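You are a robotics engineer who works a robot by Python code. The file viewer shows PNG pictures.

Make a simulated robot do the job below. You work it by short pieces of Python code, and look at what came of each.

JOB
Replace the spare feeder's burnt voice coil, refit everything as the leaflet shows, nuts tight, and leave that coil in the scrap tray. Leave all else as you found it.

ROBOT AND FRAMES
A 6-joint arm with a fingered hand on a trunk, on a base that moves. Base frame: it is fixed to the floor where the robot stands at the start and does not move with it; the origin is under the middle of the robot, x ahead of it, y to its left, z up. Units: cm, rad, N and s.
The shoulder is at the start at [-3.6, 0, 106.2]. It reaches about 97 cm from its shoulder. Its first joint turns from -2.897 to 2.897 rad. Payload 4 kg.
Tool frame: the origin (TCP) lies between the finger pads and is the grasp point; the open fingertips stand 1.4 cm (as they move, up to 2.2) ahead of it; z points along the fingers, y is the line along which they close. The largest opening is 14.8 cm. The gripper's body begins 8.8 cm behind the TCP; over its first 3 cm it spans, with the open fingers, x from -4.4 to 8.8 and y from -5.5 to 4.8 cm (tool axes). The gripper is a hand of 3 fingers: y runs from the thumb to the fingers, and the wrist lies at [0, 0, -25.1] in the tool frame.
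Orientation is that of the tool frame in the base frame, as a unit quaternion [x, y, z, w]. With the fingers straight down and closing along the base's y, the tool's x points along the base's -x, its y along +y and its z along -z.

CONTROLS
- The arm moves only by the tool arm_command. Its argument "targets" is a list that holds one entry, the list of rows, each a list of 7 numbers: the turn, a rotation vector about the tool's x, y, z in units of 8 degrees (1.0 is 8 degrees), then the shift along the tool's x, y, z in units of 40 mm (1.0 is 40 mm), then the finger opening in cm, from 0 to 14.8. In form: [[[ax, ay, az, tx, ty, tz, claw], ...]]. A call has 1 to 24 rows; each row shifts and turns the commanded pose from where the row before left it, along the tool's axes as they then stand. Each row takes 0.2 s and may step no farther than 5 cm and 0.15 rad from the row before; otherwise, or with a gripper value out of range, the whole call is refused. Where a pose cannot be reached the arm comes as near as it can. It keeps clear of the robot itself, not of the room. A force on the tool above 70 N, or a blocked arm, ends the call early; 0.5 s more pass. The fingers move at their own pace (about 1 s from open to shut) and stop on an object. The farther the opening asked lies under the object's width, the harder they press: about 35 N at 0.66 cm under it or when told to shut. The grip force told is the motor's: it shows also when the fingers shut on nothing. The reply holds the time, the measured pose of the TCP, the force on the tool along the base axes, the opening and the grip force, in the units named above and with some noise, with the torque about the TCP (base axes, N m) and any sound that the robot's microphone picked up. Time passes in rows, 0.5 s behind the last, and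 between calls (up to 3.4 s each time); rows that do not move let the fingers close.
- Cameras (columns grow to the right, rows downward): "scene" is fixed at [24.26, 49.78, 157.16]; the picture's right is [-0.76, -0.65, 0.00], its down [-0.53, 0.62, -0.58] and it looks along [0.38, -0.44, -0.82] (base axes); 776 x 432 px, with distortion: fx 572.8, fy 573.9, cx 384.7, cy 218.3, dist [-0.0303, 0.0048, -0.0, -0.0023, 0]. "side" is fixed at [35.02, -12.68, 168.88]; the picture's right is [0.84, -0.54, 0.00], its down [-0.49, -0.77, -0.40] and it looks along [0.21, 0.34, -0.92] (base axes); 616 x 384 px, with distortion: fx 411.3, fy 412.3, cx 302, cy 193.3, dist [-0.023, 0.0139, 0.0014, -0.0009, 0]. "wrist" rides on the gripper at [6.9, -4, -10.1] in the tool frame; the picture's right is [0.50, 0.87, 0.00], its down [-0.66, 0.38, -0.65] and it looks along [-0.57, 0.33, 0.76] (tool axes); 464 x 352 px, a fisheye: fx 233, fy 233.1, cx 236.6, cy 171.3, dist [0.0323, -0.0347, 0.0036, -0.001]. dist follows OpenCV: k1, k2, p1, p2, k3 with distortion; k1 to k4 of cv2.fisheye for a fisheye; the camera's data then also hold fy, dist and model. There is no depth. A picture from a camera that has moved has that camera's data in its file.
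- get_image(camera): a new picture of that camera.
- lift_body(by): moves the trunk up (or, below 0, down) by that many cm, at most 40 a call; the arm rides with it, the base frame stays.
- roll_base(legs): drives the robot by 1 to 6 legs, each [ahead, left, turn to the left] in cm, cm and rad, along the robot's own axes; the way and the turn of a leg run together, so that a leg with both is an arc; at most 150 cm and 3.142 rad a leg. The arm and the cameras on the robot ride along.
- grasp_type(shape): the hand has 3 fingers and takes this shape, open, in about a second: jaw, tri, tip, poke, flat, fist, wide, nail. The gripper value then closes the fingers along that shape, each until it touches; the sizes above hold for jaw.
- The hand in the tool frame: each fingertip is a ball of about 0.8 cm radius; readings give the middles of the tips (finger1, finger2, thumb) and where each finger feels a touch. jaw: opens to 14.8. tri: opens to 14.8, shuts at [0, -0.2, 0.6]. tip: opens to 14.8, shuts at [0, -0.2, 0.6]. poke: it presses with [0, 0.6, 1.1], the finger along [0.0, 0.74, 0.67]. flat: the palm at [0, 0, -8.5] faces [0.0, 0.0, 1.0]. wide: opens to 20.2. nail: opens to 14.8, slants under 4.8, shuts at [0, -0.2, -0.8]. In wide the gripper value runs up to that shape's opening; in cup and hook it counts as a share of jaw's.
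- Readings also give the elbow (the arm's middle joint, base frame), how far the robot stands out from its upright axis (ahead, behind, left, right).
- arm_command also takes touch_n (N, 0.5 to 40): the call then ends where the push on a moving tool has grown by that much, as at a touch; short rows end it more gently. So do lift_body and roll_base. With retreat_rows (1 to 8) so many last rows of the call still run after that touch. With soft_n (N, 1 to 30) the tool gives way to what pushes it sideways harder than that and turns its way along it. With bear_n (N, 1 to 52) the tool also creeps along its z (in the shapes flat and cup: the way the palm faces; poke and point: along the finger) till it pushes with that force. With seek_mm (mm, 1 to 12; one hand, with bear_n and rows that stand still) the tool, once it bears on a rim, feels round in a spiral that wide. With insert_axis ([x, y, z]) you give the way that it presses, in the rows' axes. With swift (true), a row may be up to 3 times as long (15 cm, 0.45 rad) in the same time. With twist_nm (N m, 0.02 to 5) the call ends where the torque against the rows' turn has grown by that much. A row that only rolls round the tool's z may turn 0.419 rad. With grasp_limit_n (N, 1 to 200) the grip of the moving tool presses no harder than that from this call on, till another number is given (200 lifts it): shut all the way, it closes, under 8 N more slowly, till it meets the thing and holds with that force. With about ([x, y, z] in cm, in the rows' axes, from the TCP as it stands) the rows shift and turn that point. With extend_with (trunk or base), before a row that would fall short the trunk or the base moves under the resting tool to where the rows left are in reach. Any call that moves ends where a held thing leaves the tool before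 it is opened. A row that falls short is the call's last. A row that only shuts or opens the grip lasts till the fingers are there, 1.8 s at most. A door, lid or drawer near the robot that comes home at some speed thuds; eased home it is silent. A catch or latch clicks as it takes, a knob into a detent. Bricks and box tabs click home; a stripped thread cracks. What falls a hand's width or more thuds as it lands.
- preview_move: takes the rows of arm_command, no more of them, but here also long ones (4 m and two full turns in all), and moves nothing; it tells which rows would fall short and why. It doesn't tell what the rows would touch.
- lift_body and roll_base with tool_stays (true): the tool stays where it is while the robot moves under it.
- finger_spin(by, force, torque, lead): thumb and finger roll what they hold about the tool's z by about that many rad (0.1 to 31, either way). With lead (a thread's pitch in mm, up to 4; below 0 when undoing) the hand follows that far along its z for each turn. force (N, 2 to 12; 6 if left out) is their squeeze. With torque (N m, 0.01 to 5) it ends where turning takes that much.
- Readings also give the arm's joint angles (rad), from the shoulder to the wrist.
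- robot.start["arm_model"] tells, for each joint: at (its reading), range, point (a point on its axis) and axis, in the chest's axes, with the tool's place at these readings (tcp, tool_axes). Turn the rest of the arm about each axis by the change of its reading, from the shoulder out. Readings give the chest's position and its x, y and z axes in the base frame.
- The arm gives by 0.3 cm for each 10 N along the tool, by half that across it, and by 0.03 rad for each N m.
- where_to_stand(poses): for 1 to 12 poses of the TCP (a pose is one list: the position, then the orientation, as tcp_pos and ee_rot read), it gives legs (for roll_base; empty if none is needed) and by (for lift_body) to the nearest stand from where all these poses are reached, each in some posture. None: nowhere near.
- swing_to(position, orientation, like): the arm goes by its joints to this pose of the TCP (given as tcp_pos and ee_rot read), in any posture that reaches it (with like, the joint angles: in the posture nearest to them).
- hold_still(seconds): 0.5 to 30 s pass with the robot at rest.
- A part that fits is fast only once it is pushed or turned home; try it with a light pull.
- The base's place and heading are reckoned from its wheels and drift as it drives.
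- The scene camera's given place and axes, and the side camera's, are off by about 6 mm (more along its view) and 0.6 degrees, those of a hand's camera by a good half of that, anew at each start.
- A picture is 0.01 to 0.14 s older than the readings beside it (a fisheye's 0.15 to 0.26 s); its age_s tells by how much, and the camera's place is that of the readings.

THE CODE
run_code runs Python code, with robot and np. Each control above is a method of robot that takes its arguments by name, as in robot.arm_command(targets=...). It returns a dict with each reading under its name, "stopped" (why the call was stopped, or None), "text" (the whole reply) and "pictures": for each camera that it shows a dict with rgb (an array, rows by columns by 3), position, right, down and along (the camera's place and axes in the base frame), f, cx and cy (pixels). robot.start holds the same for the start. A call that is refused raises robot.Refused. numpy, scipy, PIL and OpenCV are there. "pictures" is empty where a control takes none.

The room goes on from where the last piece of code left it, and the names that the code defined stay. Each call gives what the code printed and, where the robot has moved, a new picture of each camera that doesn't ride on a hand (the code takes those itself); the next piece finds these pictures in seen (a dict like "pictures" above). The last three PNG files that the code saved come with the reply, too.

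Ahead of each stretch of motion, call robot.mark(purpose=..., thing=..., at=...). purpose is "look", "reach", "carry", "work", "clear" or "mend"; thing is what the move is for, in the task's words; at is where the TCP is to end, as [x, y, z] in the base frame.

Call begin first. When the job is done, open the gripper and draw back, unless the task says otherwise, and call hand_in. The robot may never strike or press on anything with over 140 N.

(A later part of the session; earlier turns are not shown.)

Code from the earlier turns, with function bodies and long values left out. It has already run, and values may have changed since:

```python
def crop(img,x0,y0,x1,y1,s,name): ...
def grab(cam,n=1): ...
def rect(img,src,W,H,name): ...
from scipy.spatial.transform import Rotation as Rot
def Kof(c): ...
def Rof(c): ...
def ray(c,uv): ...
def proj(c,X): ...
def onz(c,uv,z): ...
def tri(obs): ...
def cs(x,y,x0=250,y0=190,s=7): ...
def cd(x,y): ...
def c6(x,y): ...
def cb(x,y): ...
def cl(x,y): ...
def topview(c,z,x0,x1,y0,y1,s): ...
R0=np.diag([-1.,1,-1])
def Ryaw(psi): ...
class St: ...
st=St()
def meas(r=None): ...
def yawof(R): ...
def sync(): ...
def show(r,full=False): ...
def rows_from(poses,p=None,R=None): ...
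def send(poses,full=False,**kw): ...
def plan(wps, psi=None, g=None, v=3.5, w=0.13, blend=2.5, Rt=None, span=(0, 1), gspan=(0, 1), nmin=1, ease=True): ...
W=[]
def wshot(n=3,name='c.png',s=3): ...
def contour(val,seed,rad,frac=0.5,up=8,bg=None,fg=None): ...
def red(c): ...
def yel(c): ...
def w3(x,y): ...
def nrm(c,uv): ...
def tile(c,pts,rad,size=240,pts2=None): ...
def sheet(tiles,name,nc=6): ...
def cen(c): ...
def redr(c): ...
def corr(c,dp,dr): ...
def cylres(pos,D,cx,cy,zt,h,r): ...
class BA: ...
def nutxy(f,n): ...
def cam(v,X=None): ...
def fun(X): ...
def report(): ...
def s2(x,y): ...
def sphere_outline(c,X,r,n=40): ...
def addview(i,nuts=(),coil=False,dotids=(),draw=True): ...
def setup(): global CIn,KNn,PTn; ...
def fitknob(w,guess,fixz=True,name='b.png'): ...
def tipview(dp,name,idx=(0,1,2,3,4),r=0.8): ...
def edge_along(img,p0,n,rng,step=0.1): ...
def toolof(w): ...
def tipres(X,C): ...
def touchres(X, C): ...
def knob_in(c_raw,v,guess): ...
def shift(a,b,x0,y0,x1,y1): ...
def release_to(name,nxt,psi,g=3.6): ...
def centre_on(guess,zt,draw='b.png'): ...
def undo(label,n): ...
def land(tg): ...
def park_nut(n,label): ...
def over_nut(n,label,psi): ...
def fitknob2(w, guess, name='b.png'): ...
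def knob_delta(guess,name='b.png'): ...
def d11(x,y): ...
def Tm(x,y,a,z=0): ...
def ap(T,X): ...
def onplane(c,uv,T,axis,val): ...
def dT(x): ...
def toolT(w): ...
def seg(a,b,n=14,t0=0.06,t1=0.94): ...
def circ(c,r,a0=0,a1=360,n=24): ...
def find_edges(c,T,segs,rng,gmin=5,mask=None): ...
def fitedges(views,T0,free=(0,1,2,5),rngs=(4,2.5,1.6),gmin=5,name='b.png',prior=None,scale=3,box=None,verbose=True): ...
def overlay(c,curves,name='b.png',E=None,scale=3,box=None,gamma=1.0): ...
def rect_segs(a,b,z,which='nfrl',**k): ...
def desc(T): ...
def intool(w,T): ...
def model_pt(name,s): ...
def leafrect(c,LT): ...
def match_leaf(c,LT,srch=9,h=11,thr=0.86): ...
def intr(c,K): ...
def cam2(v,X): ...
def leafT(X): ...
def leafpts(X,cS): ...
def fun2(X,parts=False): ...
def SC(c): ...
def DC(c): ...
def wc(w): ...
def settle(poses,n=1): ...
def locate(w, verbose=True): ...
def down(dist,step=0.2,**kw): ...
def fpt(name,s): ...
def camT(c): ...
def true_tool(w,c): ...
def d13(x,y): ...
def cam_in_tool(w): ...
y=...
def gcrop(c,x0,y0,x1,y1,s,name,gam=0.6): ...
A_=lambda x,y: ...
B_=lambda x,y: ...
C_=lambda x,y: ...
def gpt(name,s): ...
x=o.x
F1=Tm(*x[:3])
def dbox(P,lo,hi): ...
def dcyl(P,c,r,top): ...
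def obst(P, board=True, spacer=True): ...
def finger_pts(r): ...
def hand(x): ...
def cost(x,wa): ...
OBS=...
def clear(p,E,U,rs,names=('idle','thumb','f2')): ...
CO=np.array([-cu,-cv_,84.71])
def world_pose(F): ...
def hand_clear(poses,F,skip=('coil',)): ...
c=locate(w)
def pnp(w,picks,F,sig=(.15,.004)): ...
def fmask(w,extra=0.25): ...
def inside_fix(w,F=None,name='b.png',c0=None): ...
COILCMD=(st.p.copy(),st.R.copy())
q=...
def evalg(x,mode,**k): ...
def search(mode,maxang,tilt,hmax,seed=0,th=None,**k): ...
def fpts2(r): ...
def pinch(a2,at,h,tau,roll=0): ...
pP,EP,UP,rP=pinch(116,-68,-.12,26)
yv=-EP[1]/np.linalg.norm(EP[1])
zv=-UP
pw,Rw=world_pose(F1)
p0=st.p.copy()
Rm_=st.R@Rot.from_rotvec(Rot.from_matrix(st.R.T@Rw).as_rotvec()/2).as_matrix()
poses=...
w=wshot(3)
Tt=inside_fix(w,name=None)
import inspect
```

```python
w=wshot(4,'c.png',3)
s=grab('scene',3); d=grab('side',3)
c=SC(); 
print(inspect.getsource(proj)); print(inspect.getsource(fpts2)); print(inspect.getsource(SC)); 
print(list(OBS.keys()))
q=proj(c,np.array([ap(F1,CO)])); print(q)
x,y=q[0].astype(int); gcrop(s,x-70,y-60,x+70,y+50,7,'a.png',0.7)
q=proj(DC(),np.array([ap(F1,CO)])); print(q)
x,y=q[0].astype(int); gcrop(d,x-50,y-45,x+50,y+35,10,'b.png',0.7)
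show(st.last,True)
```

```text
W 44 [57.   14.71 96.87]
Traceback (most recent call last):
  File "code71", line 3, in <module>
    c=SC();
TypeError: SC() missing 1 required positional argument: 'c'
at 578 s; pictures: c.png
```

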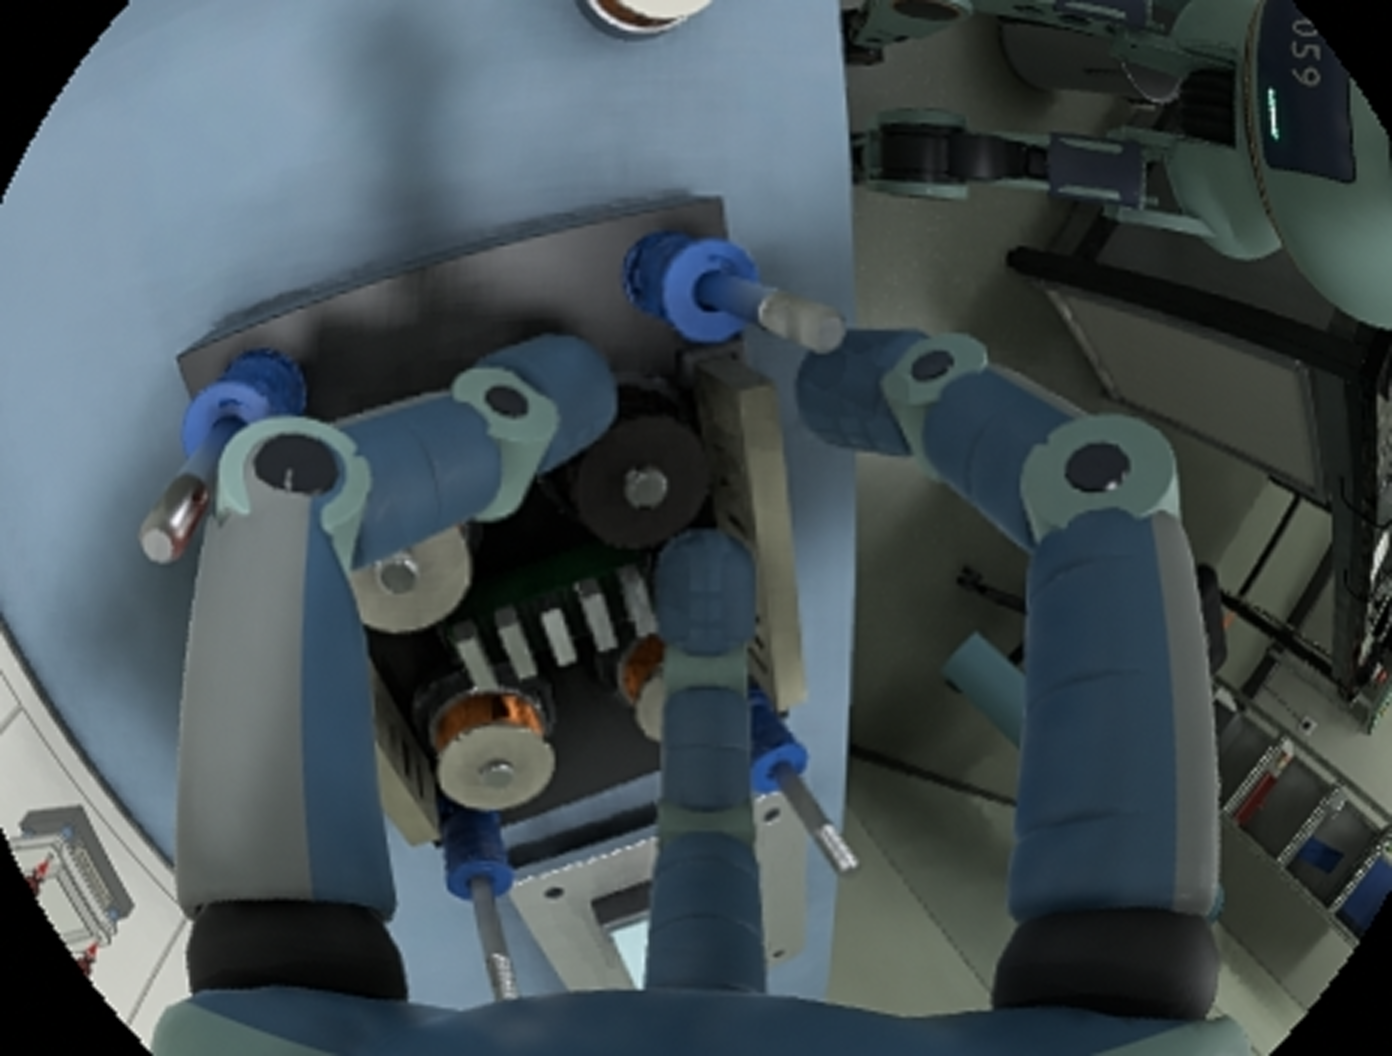

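```python
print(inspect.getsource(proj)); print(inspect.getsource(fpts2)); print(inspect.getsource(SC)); 
print(list(OBS.keys()))
q=proj(SC(s),np.array([ap(F1,CO)])); print(q)
x,y=q[0].astype(int); gcrop(s,x-70,y-60,x+70,y+50,7,'a.png',0.7)
q=proj(DC(d),np.array([ap(F1,CO)])); print(q)
x,y=q[0].astype(int); gcrop(d,x-50,y-45,x+50,y+35,10,'b.png',0.7)
show(st.last,True)
tips=np.array(st.last['fingertips']); print(ap(np.linalg.inv(F1),tips)-CO)
print(pP,EP,UP,rP)
```

```text
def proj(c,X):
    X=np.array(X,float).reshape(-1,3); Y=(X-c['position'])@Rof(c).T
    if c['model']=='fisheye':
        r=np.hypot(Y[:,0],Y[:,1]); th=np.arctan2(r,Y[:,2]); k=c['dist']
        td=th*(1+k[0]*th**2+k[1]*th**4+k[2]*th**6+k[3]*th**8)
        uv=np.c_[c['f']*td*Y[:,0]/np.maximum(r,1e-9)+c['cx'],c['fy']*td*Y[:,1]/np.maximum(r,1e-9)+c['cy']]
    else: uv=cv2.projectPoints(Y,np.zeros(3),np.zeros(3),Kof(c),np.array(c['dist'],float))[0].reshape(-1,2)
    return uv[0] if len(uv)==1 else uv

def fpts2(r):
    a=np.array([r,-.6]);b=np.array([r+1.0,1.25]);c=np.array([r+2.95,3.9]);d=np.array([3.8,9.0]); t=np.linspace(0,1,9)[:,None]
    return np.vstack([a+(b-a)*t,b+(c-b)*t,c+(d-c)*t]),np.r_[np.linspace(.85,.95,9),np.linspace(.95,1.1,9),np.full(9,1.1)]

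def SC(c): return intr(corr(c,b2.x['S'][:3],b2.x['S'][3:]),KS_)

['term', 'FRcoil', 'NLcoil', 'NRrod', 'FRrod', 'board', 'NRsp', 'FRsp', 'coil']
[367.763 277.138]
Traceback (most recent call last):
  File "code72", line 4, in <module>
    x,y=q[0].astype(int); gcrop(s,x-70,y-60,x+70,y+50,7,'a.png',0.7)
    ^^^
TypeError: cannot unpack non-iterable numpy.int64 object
at 578 s; pictures: none, as the robot has not moved
```

```python
q=proj(SC(s),ap(F1,CO)); print(q)
x,y=q.astype(int); gcrop(s,x-70,y-60,x+70,y+50,7,'a.png',0.7)
q=proj(DC(d),ap(F1,CO)); print(q)
x,y=q.astype(int); gcrop(d,x-50,y-45,x+50,y+35,10,'b.png',0.7)
show(st.last,True)
tips=np.array(st.last['fingertips']); print(ap(np.linalg.inv(F1),tips)-CO)
print(pP,EP,UP,rP)
```

```text
[367.763 277.138]
[292.314 187.61 ]
t 578.3 p [52.49 19.97 85.92] yaw 64.2 z [-0.363, -0.244, -0.899] F [-0.6, 0.0, 0.4] M [0.04, 0.03, -0.01] gap 3.65 gf 0.0 stop None ['mean force: [0.29, -0.06, -0.09]', "joints allow a turn about the tool's z of: [5.236, -0.698]"]
  tips [[2.34, 1.3, 0.61], [-2.3, 1.31, 0.58], [-0.01, -2.67, 0.55]] j [-0.387, 1.044, 0.0, 0.689, -0.152, 1.691, -2.278]
[[-53.509  -9.69  -84.1  ]
 [-58.072  -8.851 -84.13 ]
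 [-56.53  -13.176 -84.16 ]]
[-0.761 -0.339  0.92 ] [[-0.821 -0.366  0.438]
 [ 0.763 -0.608 -0.219]
 [ 0.058  0.974 -0.219]] [0.4   0.178 0.899] 2.284914309500266
at 578 s; pictures: a.png, b.png
```

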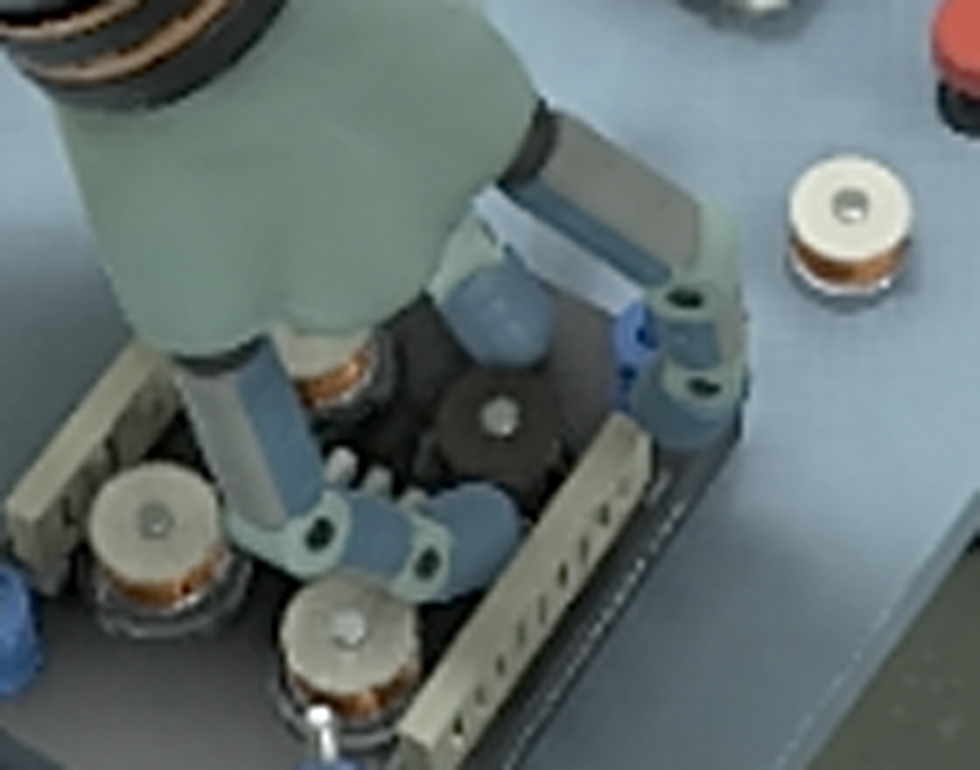

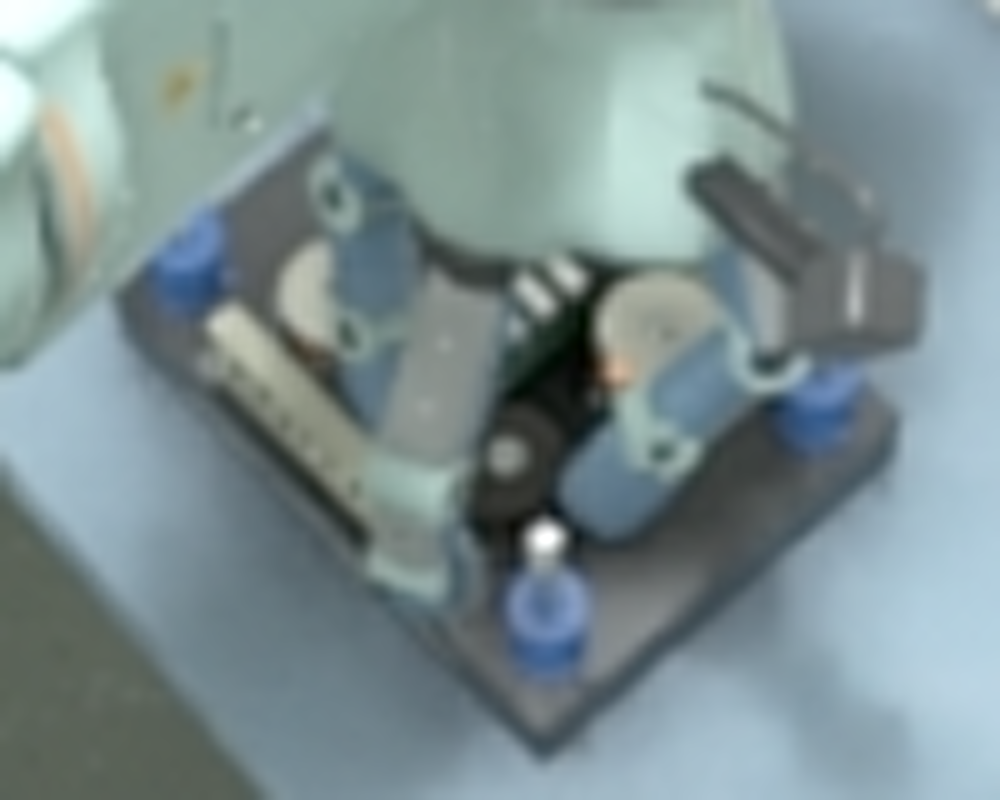

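```python
def tipsF(ptrue,R=None):
    R=st.R if R is None else R
    return np.round(ap(np.linalg.inv(F1),ptrue+np.array(st.last['fingertips'])@R.T)-CO,2)
print(tipsF(np.array([52.545,19.947,85.97])))
robot.mark(purpose='mend',thing='burnt voice coil',at=list(pw))
p0=st.p.copy()
r=send(settle([(p0-[0,0,0.33*(i+1)/2],st.R,st.g) for i in range(2)],3),touch_n=3,full=True)
w=wshot(4,'c.png',3); Tt=inside_fix(w); print(desc(Tt)); print(tipsF(Tt[:3,3]))
```

```text
[[-3.2  -1.44  1.89]
 [-0.84  2.16  0.15]
 [ 1.04 -2.03  0.18]]
t 579.5 p [52.54 19.96 85.7 ] yaw 64.2 z [-0.362, -0.241, -0.901] F [-0.1, -0.7, 2.5] M [0.12, -0.03, 0.01] gap 3.65 gf 0.1 stop None ['mean force: [0.33, -0.02, 2.36]', 'touch: [-, [-4.2, 2.17, -0.29], -]', "joints allow a turn about the tool's z of: [5.236, -0.698]"]
  tips [[2.34, 1.3, 0.61], [-2.16, 1.4, 0.64], [-0.01, -2.67, 0.55]] j [-0.387, 1.047, 0.0, 0.691, -0.148, 1.686, -2.278]
W 45 [56.99 14.67 96.42]
  seg res [(0, 18, -0.01), (1, 10, -0.01), (2, 4, -0.45), (3, 3, -0.1), (4, 24, 0.05), (5, 5, -0.51), (6, 9, -0.1), (7, 8, 0.3), (8, 6, -0.26), (9, 4, 0.1), (10, 10, -0.3), (11, 1, -0.2)]
pos [52.59 19.91 85.66] yaw 66.92 pitch 21.99 roll 13.79
[[-3.16 -1.48  1.57]
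 [-0.96  2.05 -0.14]
 [ 1.08 -2.07 -0.14]]
at 580 s; pictures: scene, side, c.png, b.png
```

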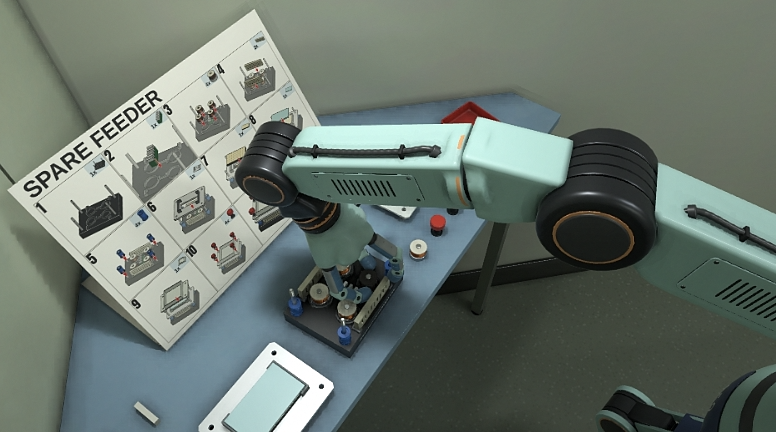

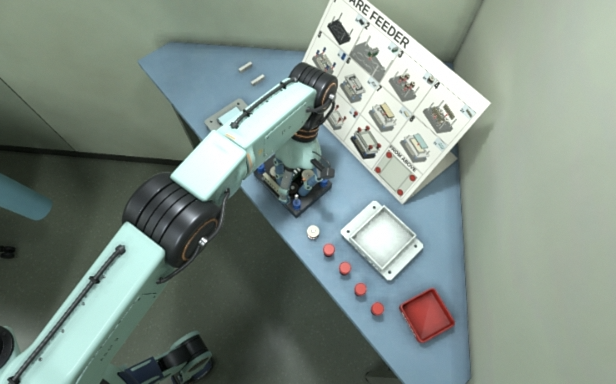

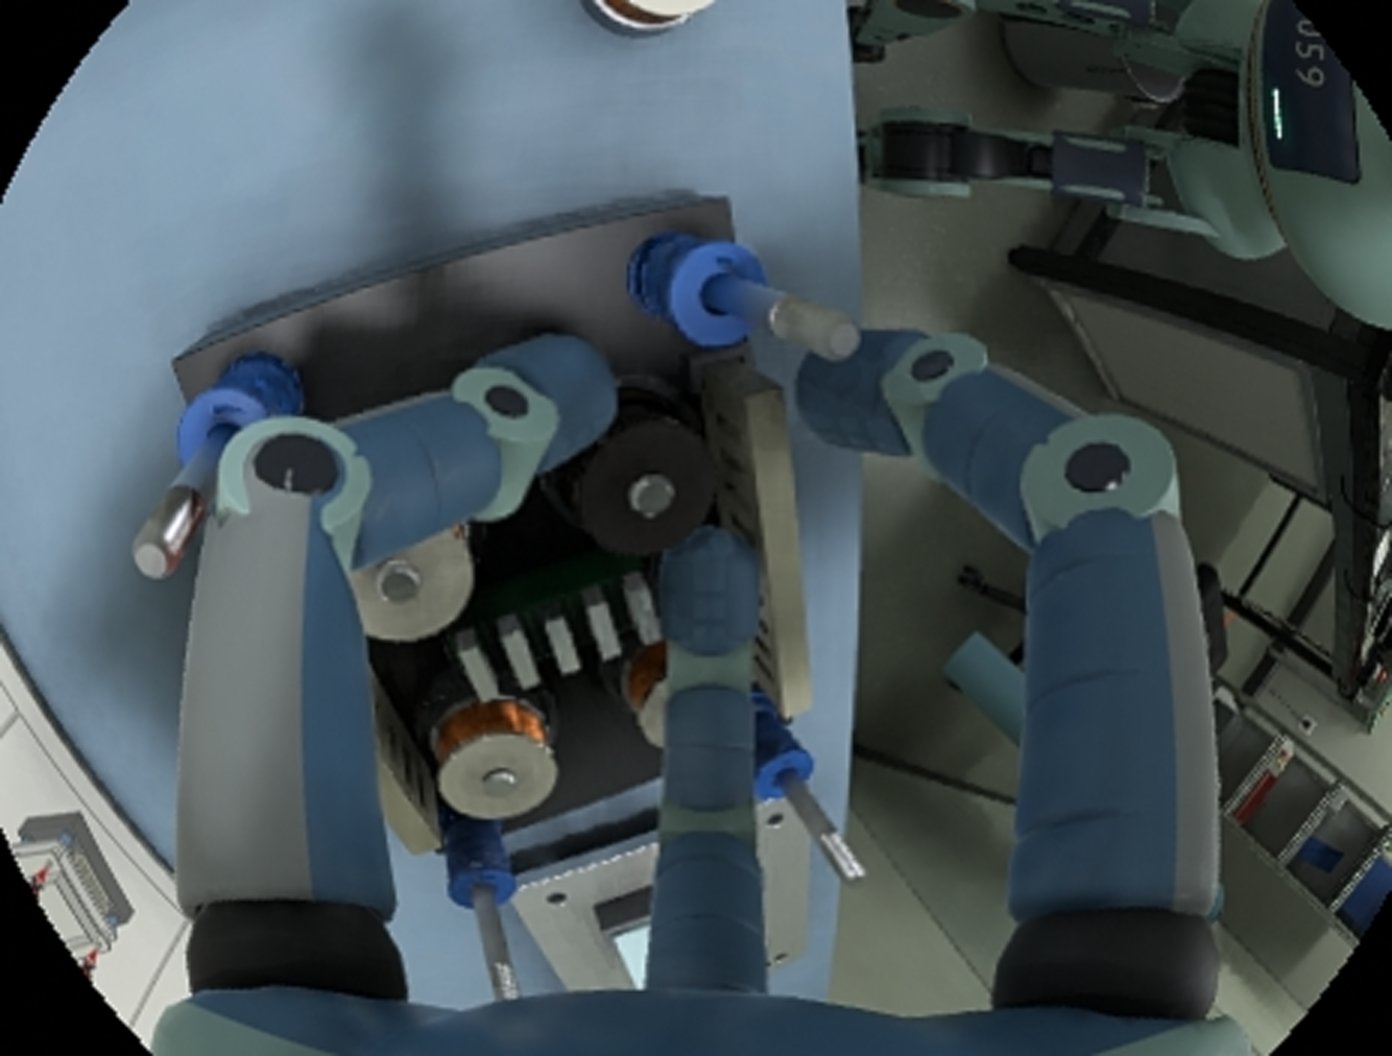

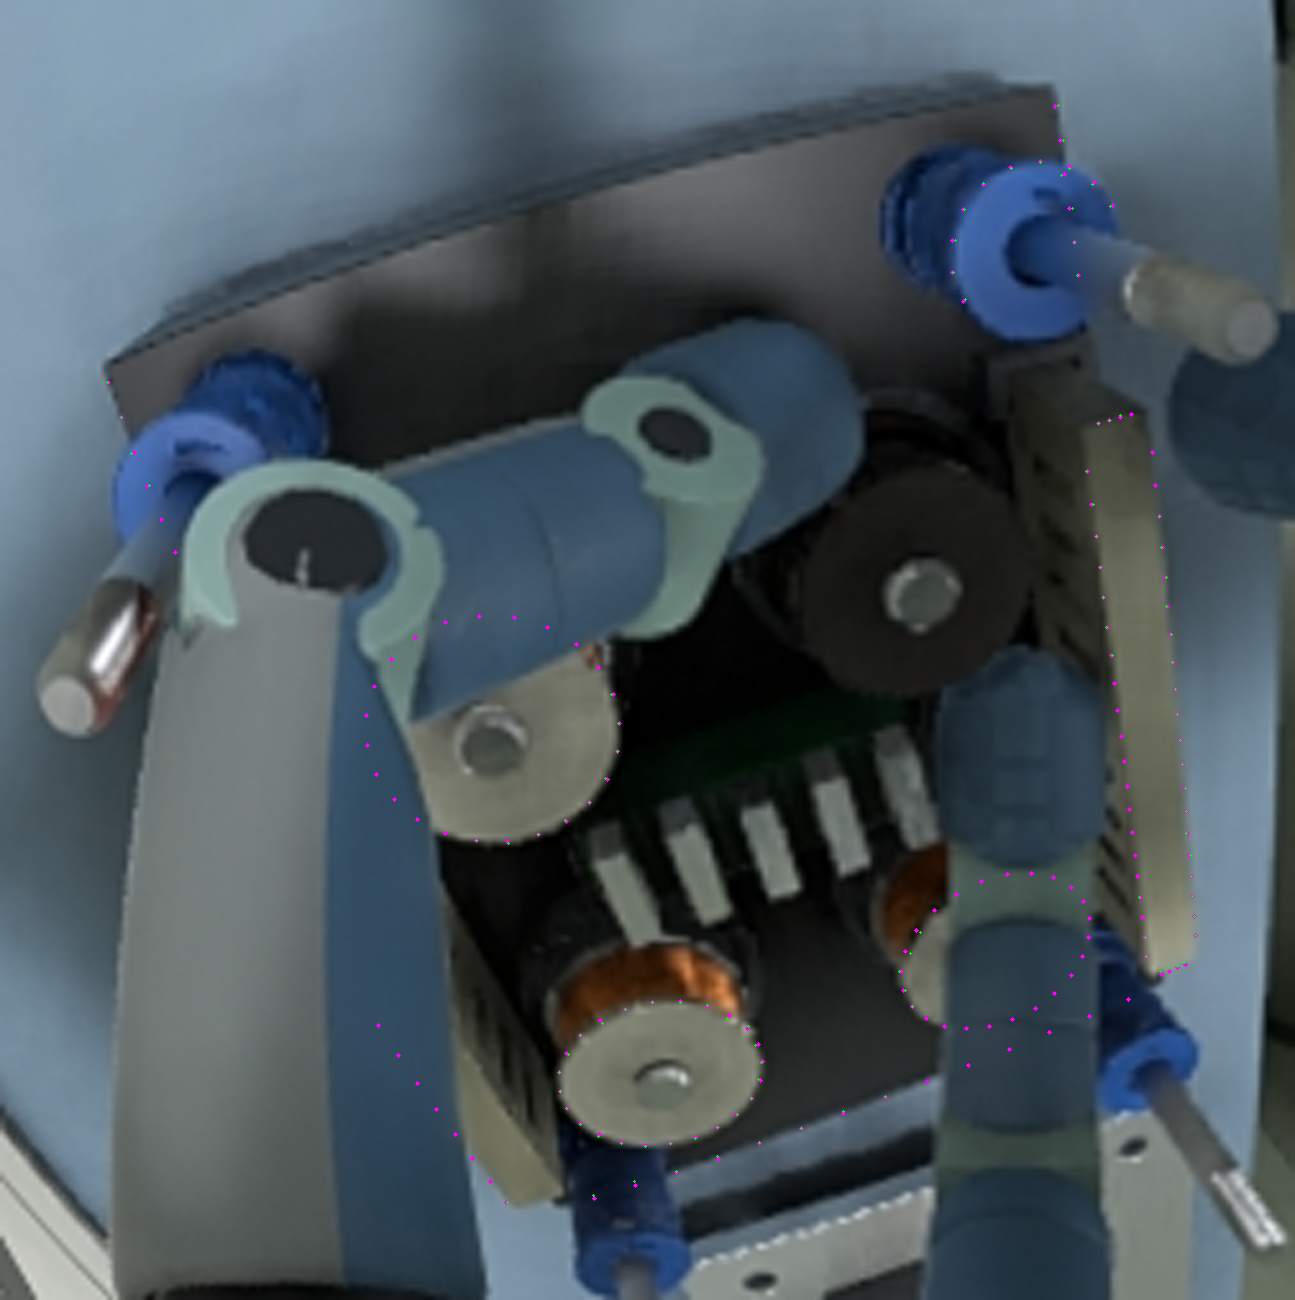

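```python
print(ap(np.linalg.inv(F1),Tt[:3,3]+st.R@np.array([-4.2,2.17,-0.29]))-CO)
robot.mark(purpose='mend',thing='burnt voice coil',at=list(st.p))
r=send(settle([(st.p.copy(),st.R,2.5)],3),grasp_limit_n=5,full=True)
w=wshot(4,'c.png',3); Tt=inside_fix(w,name=None); print(desc(Tt)); print(tipsF(Tt[:3,3]))
def touches(ptrue):
    t=st.last.get('touch')
    print(t)
touches(Tt[:3,3])
```

```text
[-0.144  4.267  0.09 ]
t 580.9 p [52.62 20.06 85.7 ] yaw 64.2 z [-0.364, -0.245, -0.899] F [-0.4, 0.4, -0.1] M [-0.03, 0.06, 0.02] gap 2.67 gf 3.3 stop None ['mean force: [0.41, -0.24, 0.44]', 'touch: [[1.13, 1.04, 1.24], [-1.61, 0.59, 0.41], [-0.2, -1.67, 0.37]]', "joints allow a turn about the tool's z of: [5.236, -0.698]"]
  tips [[1.38, 0.8, 0.37], [-1.81, 1.05, 0.64], [-0.04, -2.06, 0.67]] j [-0.387, 1.051, 0.0, 0.689, -0.152, 1.688, -2.278]
W 46 [57.13 14.76 96.42]
  seg res [(0, 13, 0.09), (1, 11, -0.21), (2, 4, -0.52), (4, 24, 0.04), (5, 1, -0.49), (6, 5, -0.16), (7, 8, 0.22), (8, 5, -0.22), (9, 6, 0.1), (10, 10, -0.19)]
pos [52.55 19.9  85.58] yaw 67.15 pitch 22.25 roll 13.85
[[-2.24 -1.    1.24]
 [-0.92  1.57 -0.16]
 [ 0.54 -1.7  -0.19]]
[[1.13, 1.04, 1.24], [-1.61, 0.59, 0.41], [-0.2, -1.67, 0.37]]
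at 581 s; pictures: scene, side, c.png
```

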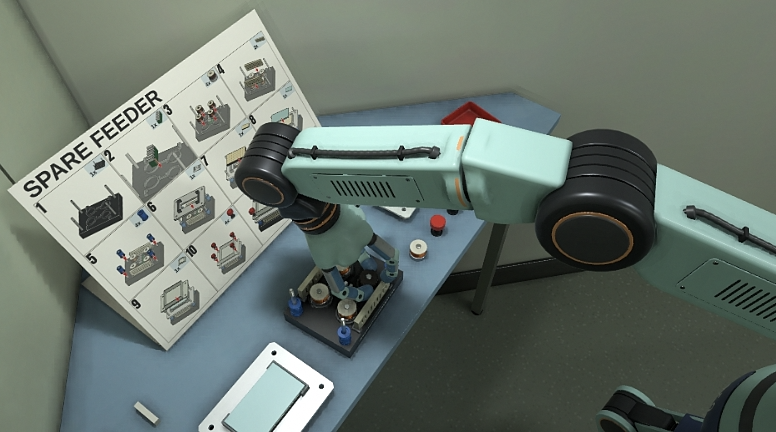

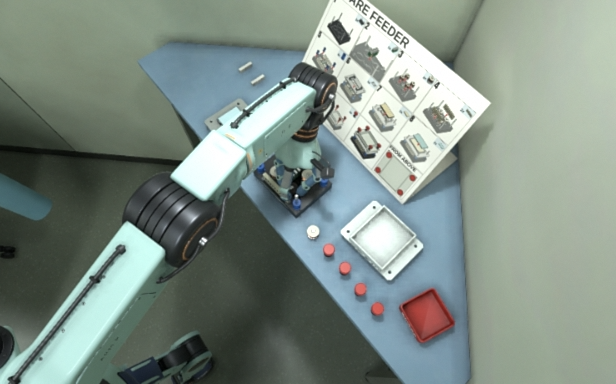

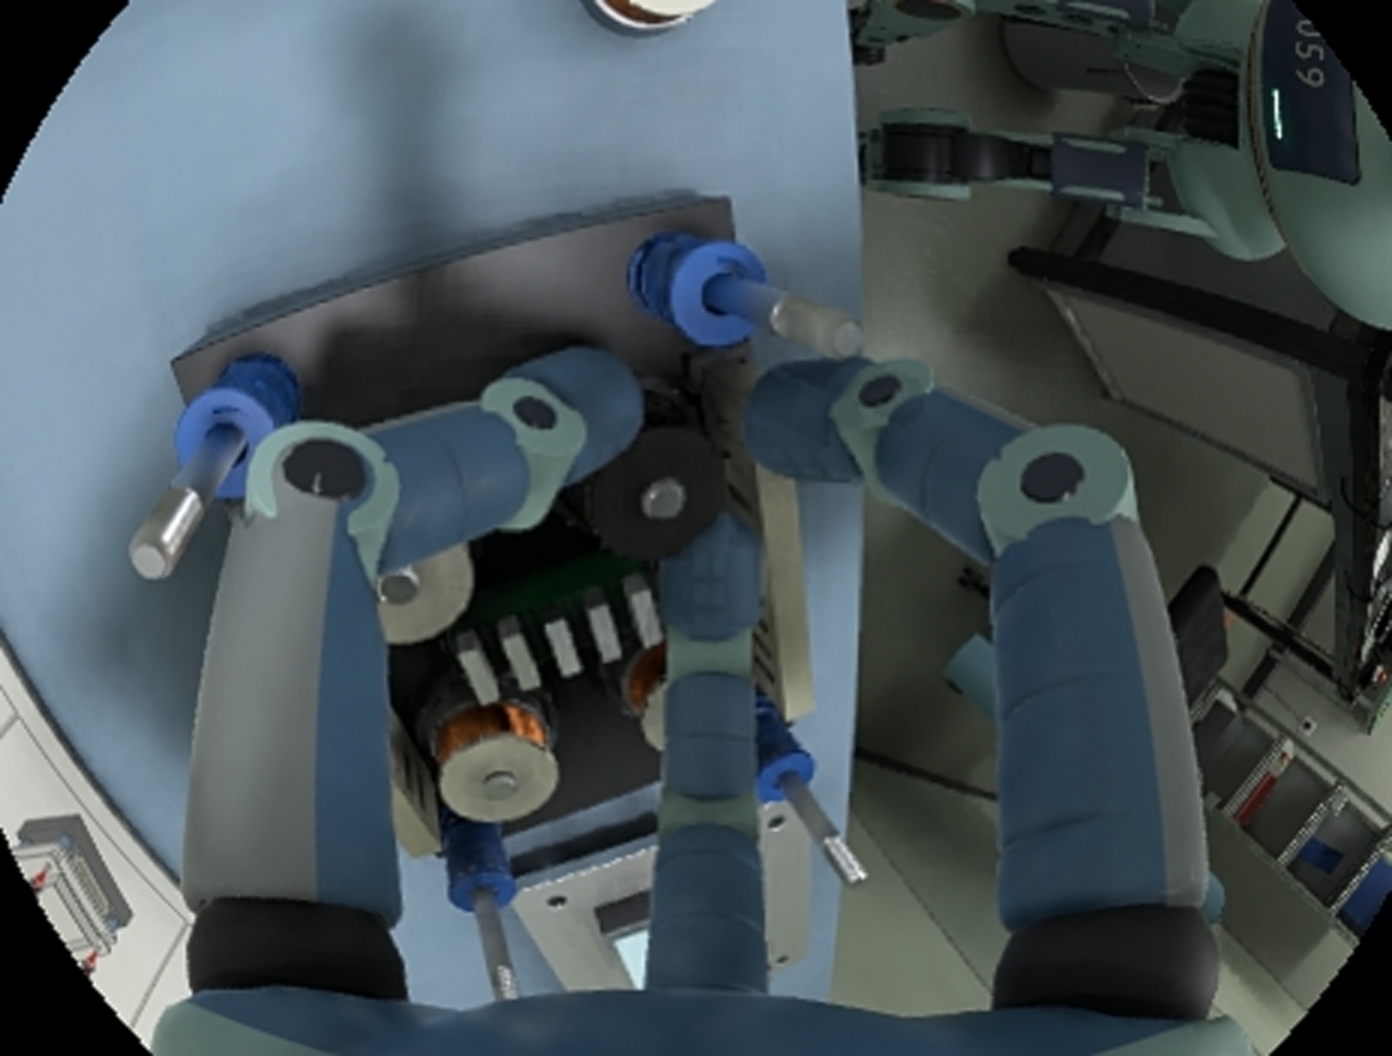

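```python
print(np.round(ap(np.linalg.inv(F1),Tt[:3,3]+np.array(st.last['touch'])@st.R.T)-CO,2))
robot.mark(purpose='carry',thing='burnt voice coil',at=list(st.p+[0,0,1.2]))
p0=st.p.copy()
off=-0.1*(F1[:3,:3]@np.array([np.cos(np.radians(204)),np.sin(np.radians(204)),0]))
r=send(settle([(p0+off*min(1,(i+1)/2)+[0,0,z],st.R,2.5) for i,z in enumerate([0.15,0.4,0.8,1.2])],2),full=True)
w=wshot(4,'c.png',3); Tt=inside_fix(w,name=None); print(desc(Tt)); print(tipsF(Tt[:3,3]))
```

```text
[[-2.65 -0.82  0.42]
 [-0.58  1.17  0.02]
 [ 0.44 -1.28  0.1 ]]
t 582.6 p [52.48 20.09 86.72] yaw 64.2 z [-0.364, -0.245, -0.899] F [0.5, 0.2, -0.8] M [0.04, 0.03, 0.02] gap 2.52 gf 4.0 stop None ['mean force: [-0.04, 0.29, -0.83]', 'touch: [-, [-1.57, 0.73, 0.26], [-0.22, -1.6, 0.31]]', "joints allow a turn about the tool's z of: [5.236, -0.698]"]
  tips [[1.24, 0.74, 0.31], [-1.81, 1.05, 0.64], [0.0, -1.94, 0.61]] j [-0.389, 1.038, 0.0, 0.679, -0.152, 1.709, -2.279]
W 47 [57.16 14.68 97.52]
  seg res [(0, 12, 0.15), (1, 1, -0.5), (2, 3, -0.43), (3, 1, -0.45), (4, 24, 0.1), (5, 5, -0.56), (7, 8, 0.15), (8, 6, -0.37), (9, 5, 0.15), (10, 10, -0.12)]
pos [52.59 19.99 86.73] yaw 67.11 pitch 22.25 roll 13.85
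[[-2.05 -0.85  2.37]
 [-0.87  1.64  0.99]
 [ 0.5  -1.57  1.05]]
at 583 s; pictures: scene, side, c.png
```

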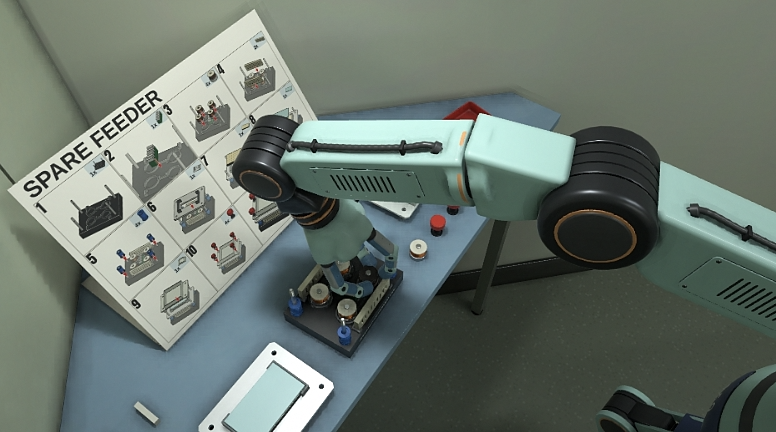

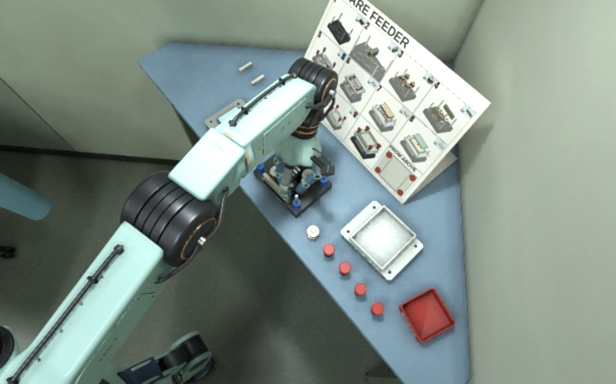

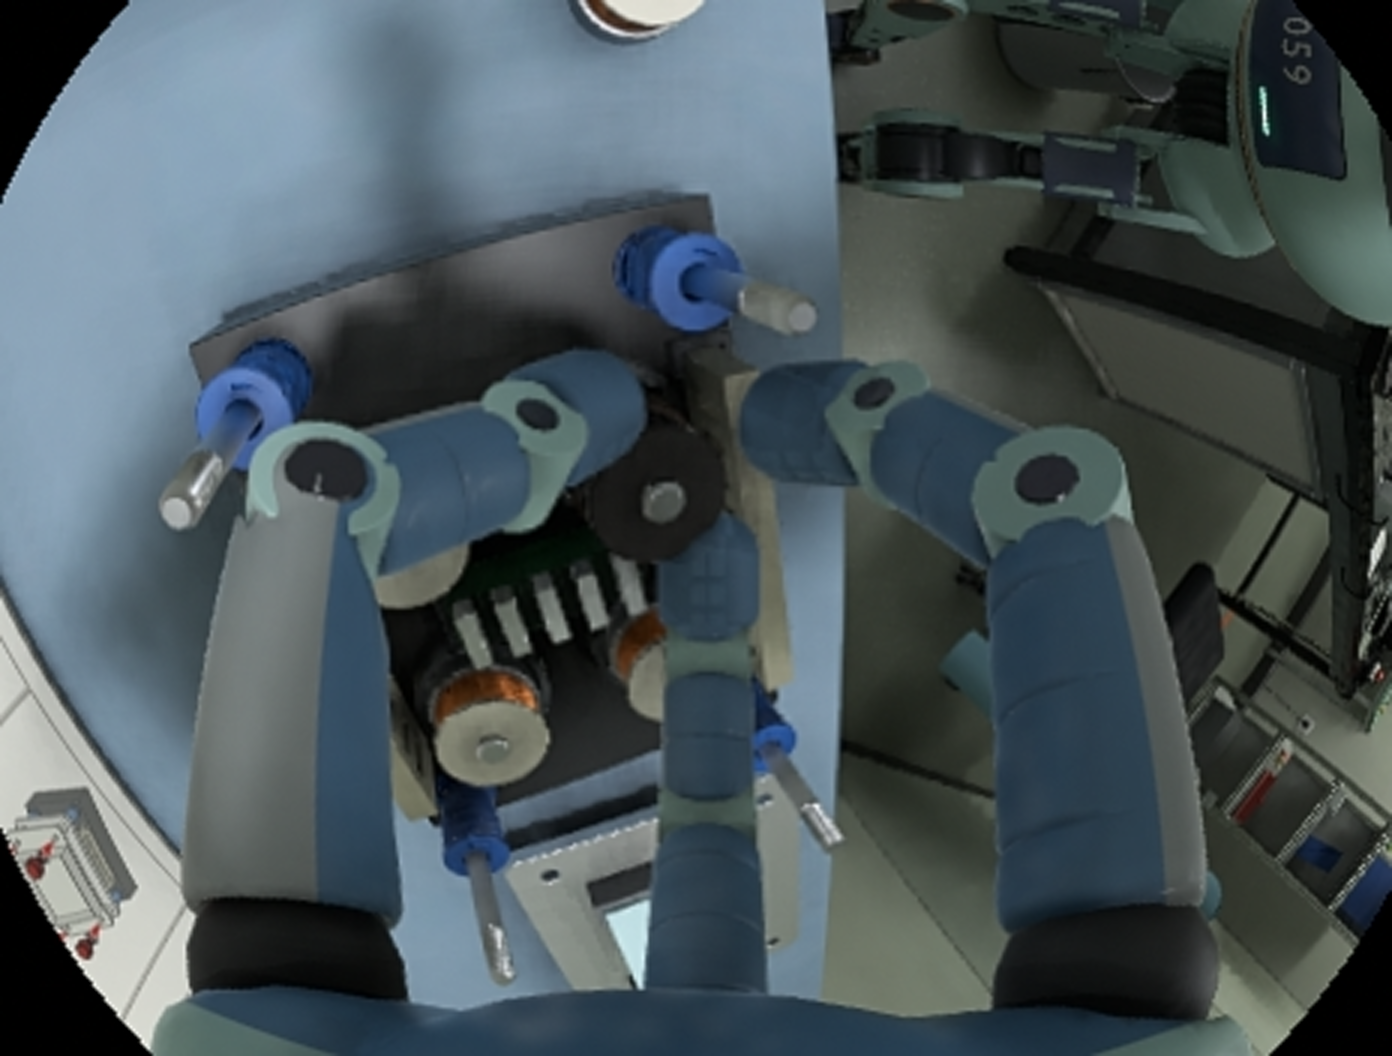

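```python
d=grab('side',3)
for uv in [(462,190),(464,250),(467,320),(470,378)]:
    print(uv,np.round(onz(DC(d),uv,80),1))
for uv in [(399,307),(432,289),(456,323),(421,344)]:
    print('tray',uv,np.round(onz(DC(d),uv,82.14),2))
gcrop(d,380,260,490,370,8,'a.png',0.8)
WB_held=w
```

```text
(462, 190) [87.5  0.2 80. ]
(464, 250) [ 78.2 -11.   80. ]
(467, 320) [ 68.8 -22.6  80. ]
(470, 378) [ 62.  -31.2  80. ]
tray (399, 307) [ 58.01 -12.88  82.14]
tray (432, 289) [ 66.01 -13.72  82.14]
tray (456, 323) [ 65.74 -21.59  82.14]
tray (421, 344) [ 57.29 -20.87  82.14]
at 583 s; pictures: a.png
```

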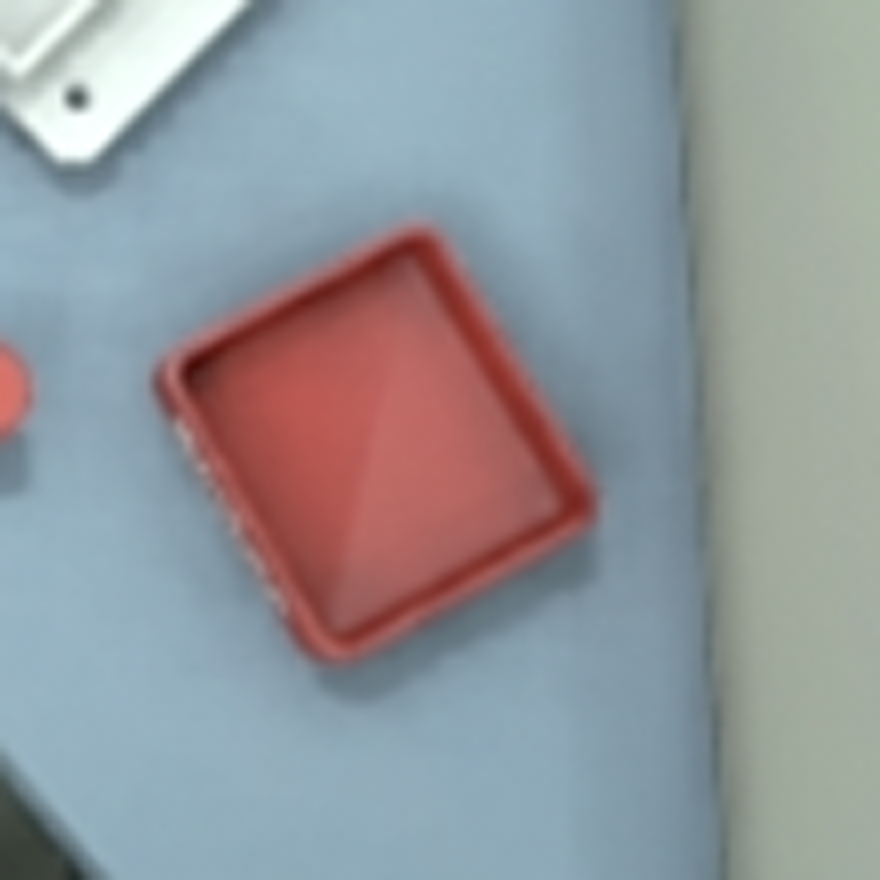

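```python
CIN=np.array([-0.895,-0.435,0.29])   # flange top centre in the tool
nw=np.array([0.776,-0.63,0]); aw=np.cross([0,0,1],-nw)
Rs=Rot.from_rotvec(aw*np.radians(12)).as_matrix()@Rot.from_euler('z',-7,degrees=True).as_matrix()@Rw
print('tool z',Rs[:,2])
cs_=np.array([61.9,-17.2,82.65])
ps=cs_-Rs@CIN; print(ps)
for nm,q in [('wrist',[0,0,-25.1]),('cam',[6.9,-4,-10.1]),('thumb knuckle',[0,-5,-4]),('f1',[4.3,2.5,-4])]:
    X=ps+Rs@q; print(nm,np.round(X,1),'wall gap %.1f'%((np.array([62,-31.2,0])-X)@nw))
for nm,q in [('f2 back',[-3.8,1.95,-0.29])]: print(nm,ps+Rs@q)
p=st.p.copy()
poses=plan([[p[0],p[1],94.0],[59.5,-10,93.0],[ps[0],ps[1],89],[ps[0],ps[1],ps[2]+1.2]],Rt=Rs,v=3.0,blend=3.0,span=(0.15,0.75))
print(len(poses),hand_clear(poses[:8],F1))
for q in poses[:6]: print(np.round(q[0],2))
print(robot.preview_move(targets=[rows_from(poses)])['text'])
```

```text
tool z [-0.242 -0.321 -0.916]
[ 61.144 -17.526  83.28 ]
wrist [ 67.2  -9.5 106.3] wall gap 9.7
cam [ 63.2 -21.8  95.3] wall gap 5.0
thumb knuckle [ 66.2 -19.1  86.9] wall gap 4.4
f1 [ 57.8 -18.   88.7] wall gap 11.6
f2 back [ 61.624 -13.456  82.043]
19 {'NRrod': 1.16, 'FRrod': 1.04}
[52.65 19.98 87.72]
[52.65 19.98 89.96]
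[52.74 19.58 92.8 ]
[53.31 17.11 93.9 ]
[53.95 14.29 93.81]
[54.6  11.46 93.72]
every row is in reach
fingertips at the last pose, as now bent (base frame): [[59.8, -18.1, 84.7], [61.0, -15.7, 83.2], [62.5, -18.8, 83.9]]
at 583 s; pictures: scene, side
```

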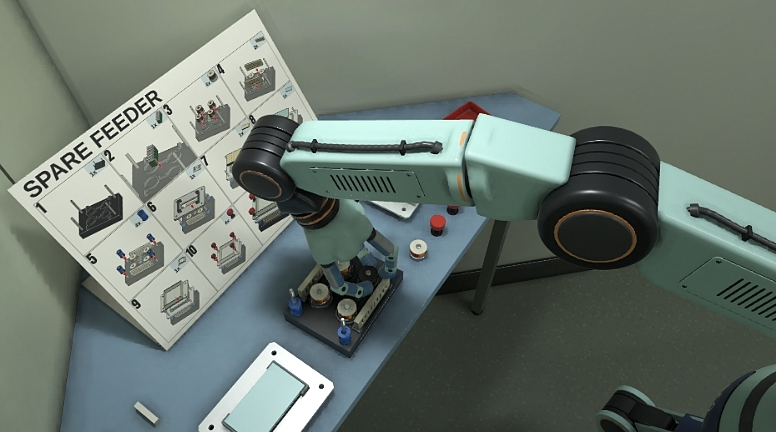

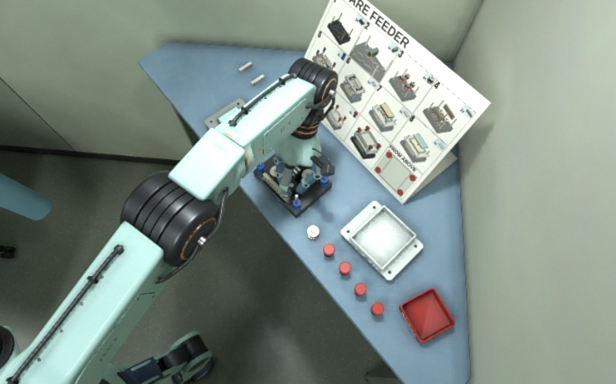

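```python
cs_=np.array([60.95,-18.1,82.65]); ps=cs_-Rs@CIN
robot.mark(purpose='carry',thing='burnt voice coil',at=list(ps))
p=st.p.copy()
poses=plan([[p[0],p[1],94.0],[58.5,-10.5,92.5],[ps[0],ps[1],88.5],[ps[0],ps[1],ps[2]+1.0]],Rt=Rs,v=3.0,blend=3.0,span=(0.15,0.75))
r=send(poses,full=True)
w=wshot(3,'c.png',3)
```

```text
t 586.7 p [ 60.14 -18.24  84.28] yaw 55.0 z [-0.242, -0.32, -0.916] F [0.5, 0.2, -1.3] M [-0.06, 0.03, 0.02] gap 2.6 gf 4.9 stop None ['touch: [-, [-1.5, 0.56, 0.38], [-0.22, -1.58, 0.3]]', "joints allow a turn about the tool's z of: [5.585, -0.349]"]
  tips [[1.24, 0.74, 0.31], [-1.74, 0.92, 0.62], [-0.1, -2.09, 0.59]] j [0.15, 1.063, 0.0, 0.668, -0.335, 1.45, -2.602]
W 48 [ 62.09 -22.66  96.17]
at 587 s; pictures: scene, side, c.png
```

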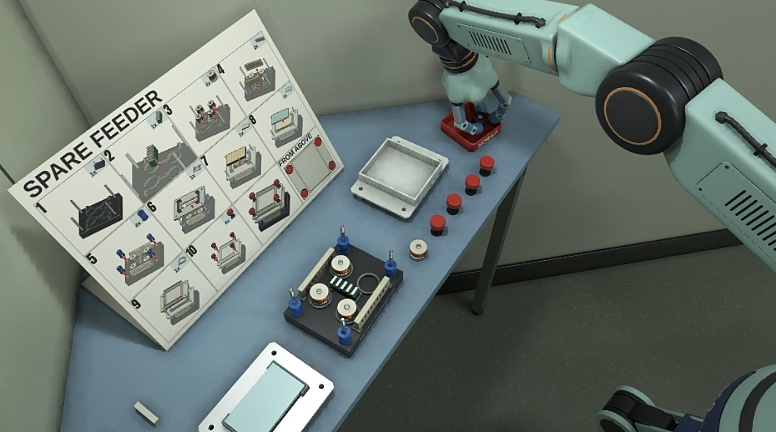

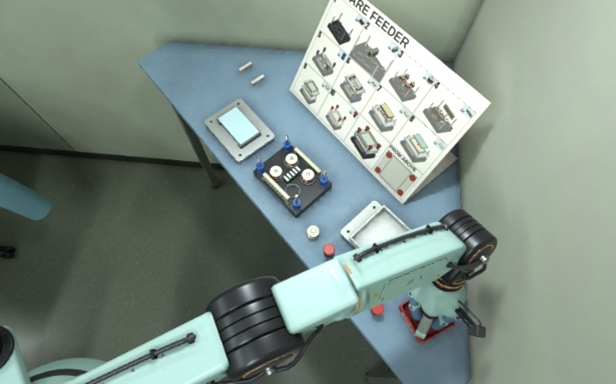

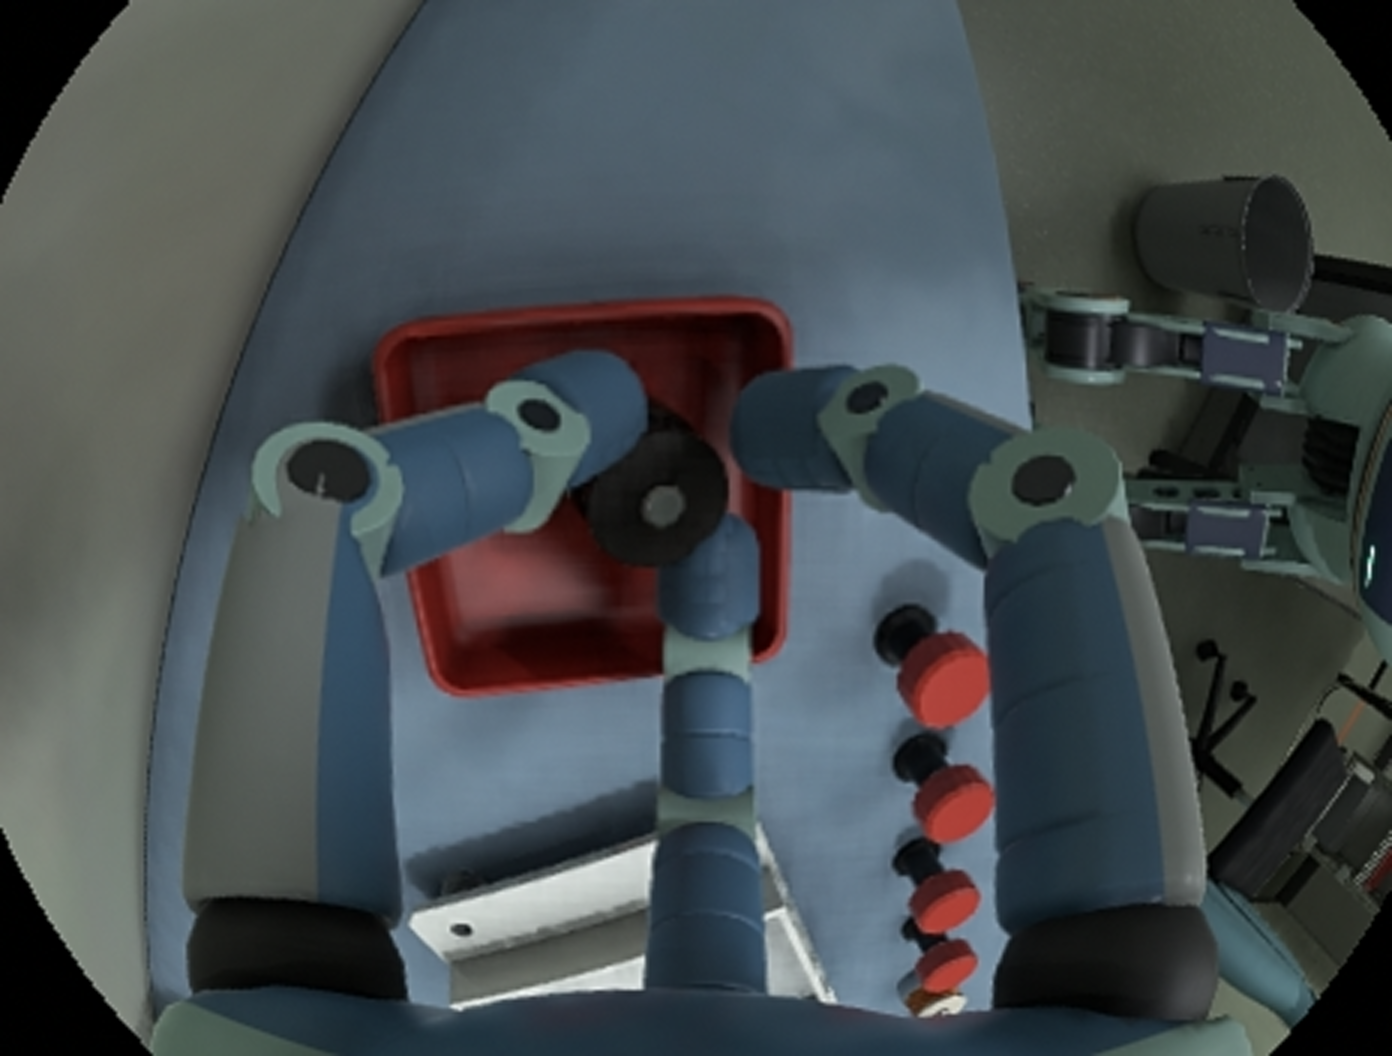

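```python
r=down(1.3,0.26,touch_n=1.5,full=True)
w=wshot(3,'c.png',3)
```

```text
t 588.5 p [ 60.15 -18.44  83.12] yaw 55.0 z [-0.238, -0.318, -0.918] F [-0.9, 1.2, 0.4] M [-0.01, 0.03, -0.02] gap 2.59 gf 4.8 stop stopped in row 5: the force on the tool changed by as much as was asked; the commanded pose now lies on the row's line, as far along as the tool got ['touch: [-, [-1.49, 0.53, 0.37], [-0.18, -1.59, 0.38]]', "joints allow a turn about the tool's z of: [5.585, -0.349]", "stopped in row 5: the force on the tool changed by as much as was asked; the commanded pose now lies on the row's line, as far along as the tool got"]
  tips [[1.24, 0.74, 0.31], [-1.67, 1.04, 0.58], [-0.1, -2.09, 0.59]] j [0.15, 1.082, 0.0, 0.661, -0.335, 1.438, -2.601]
W 49 [ 62.26 -22.62  95.09]
at 588 s; pictures: scene, side, c.png
```

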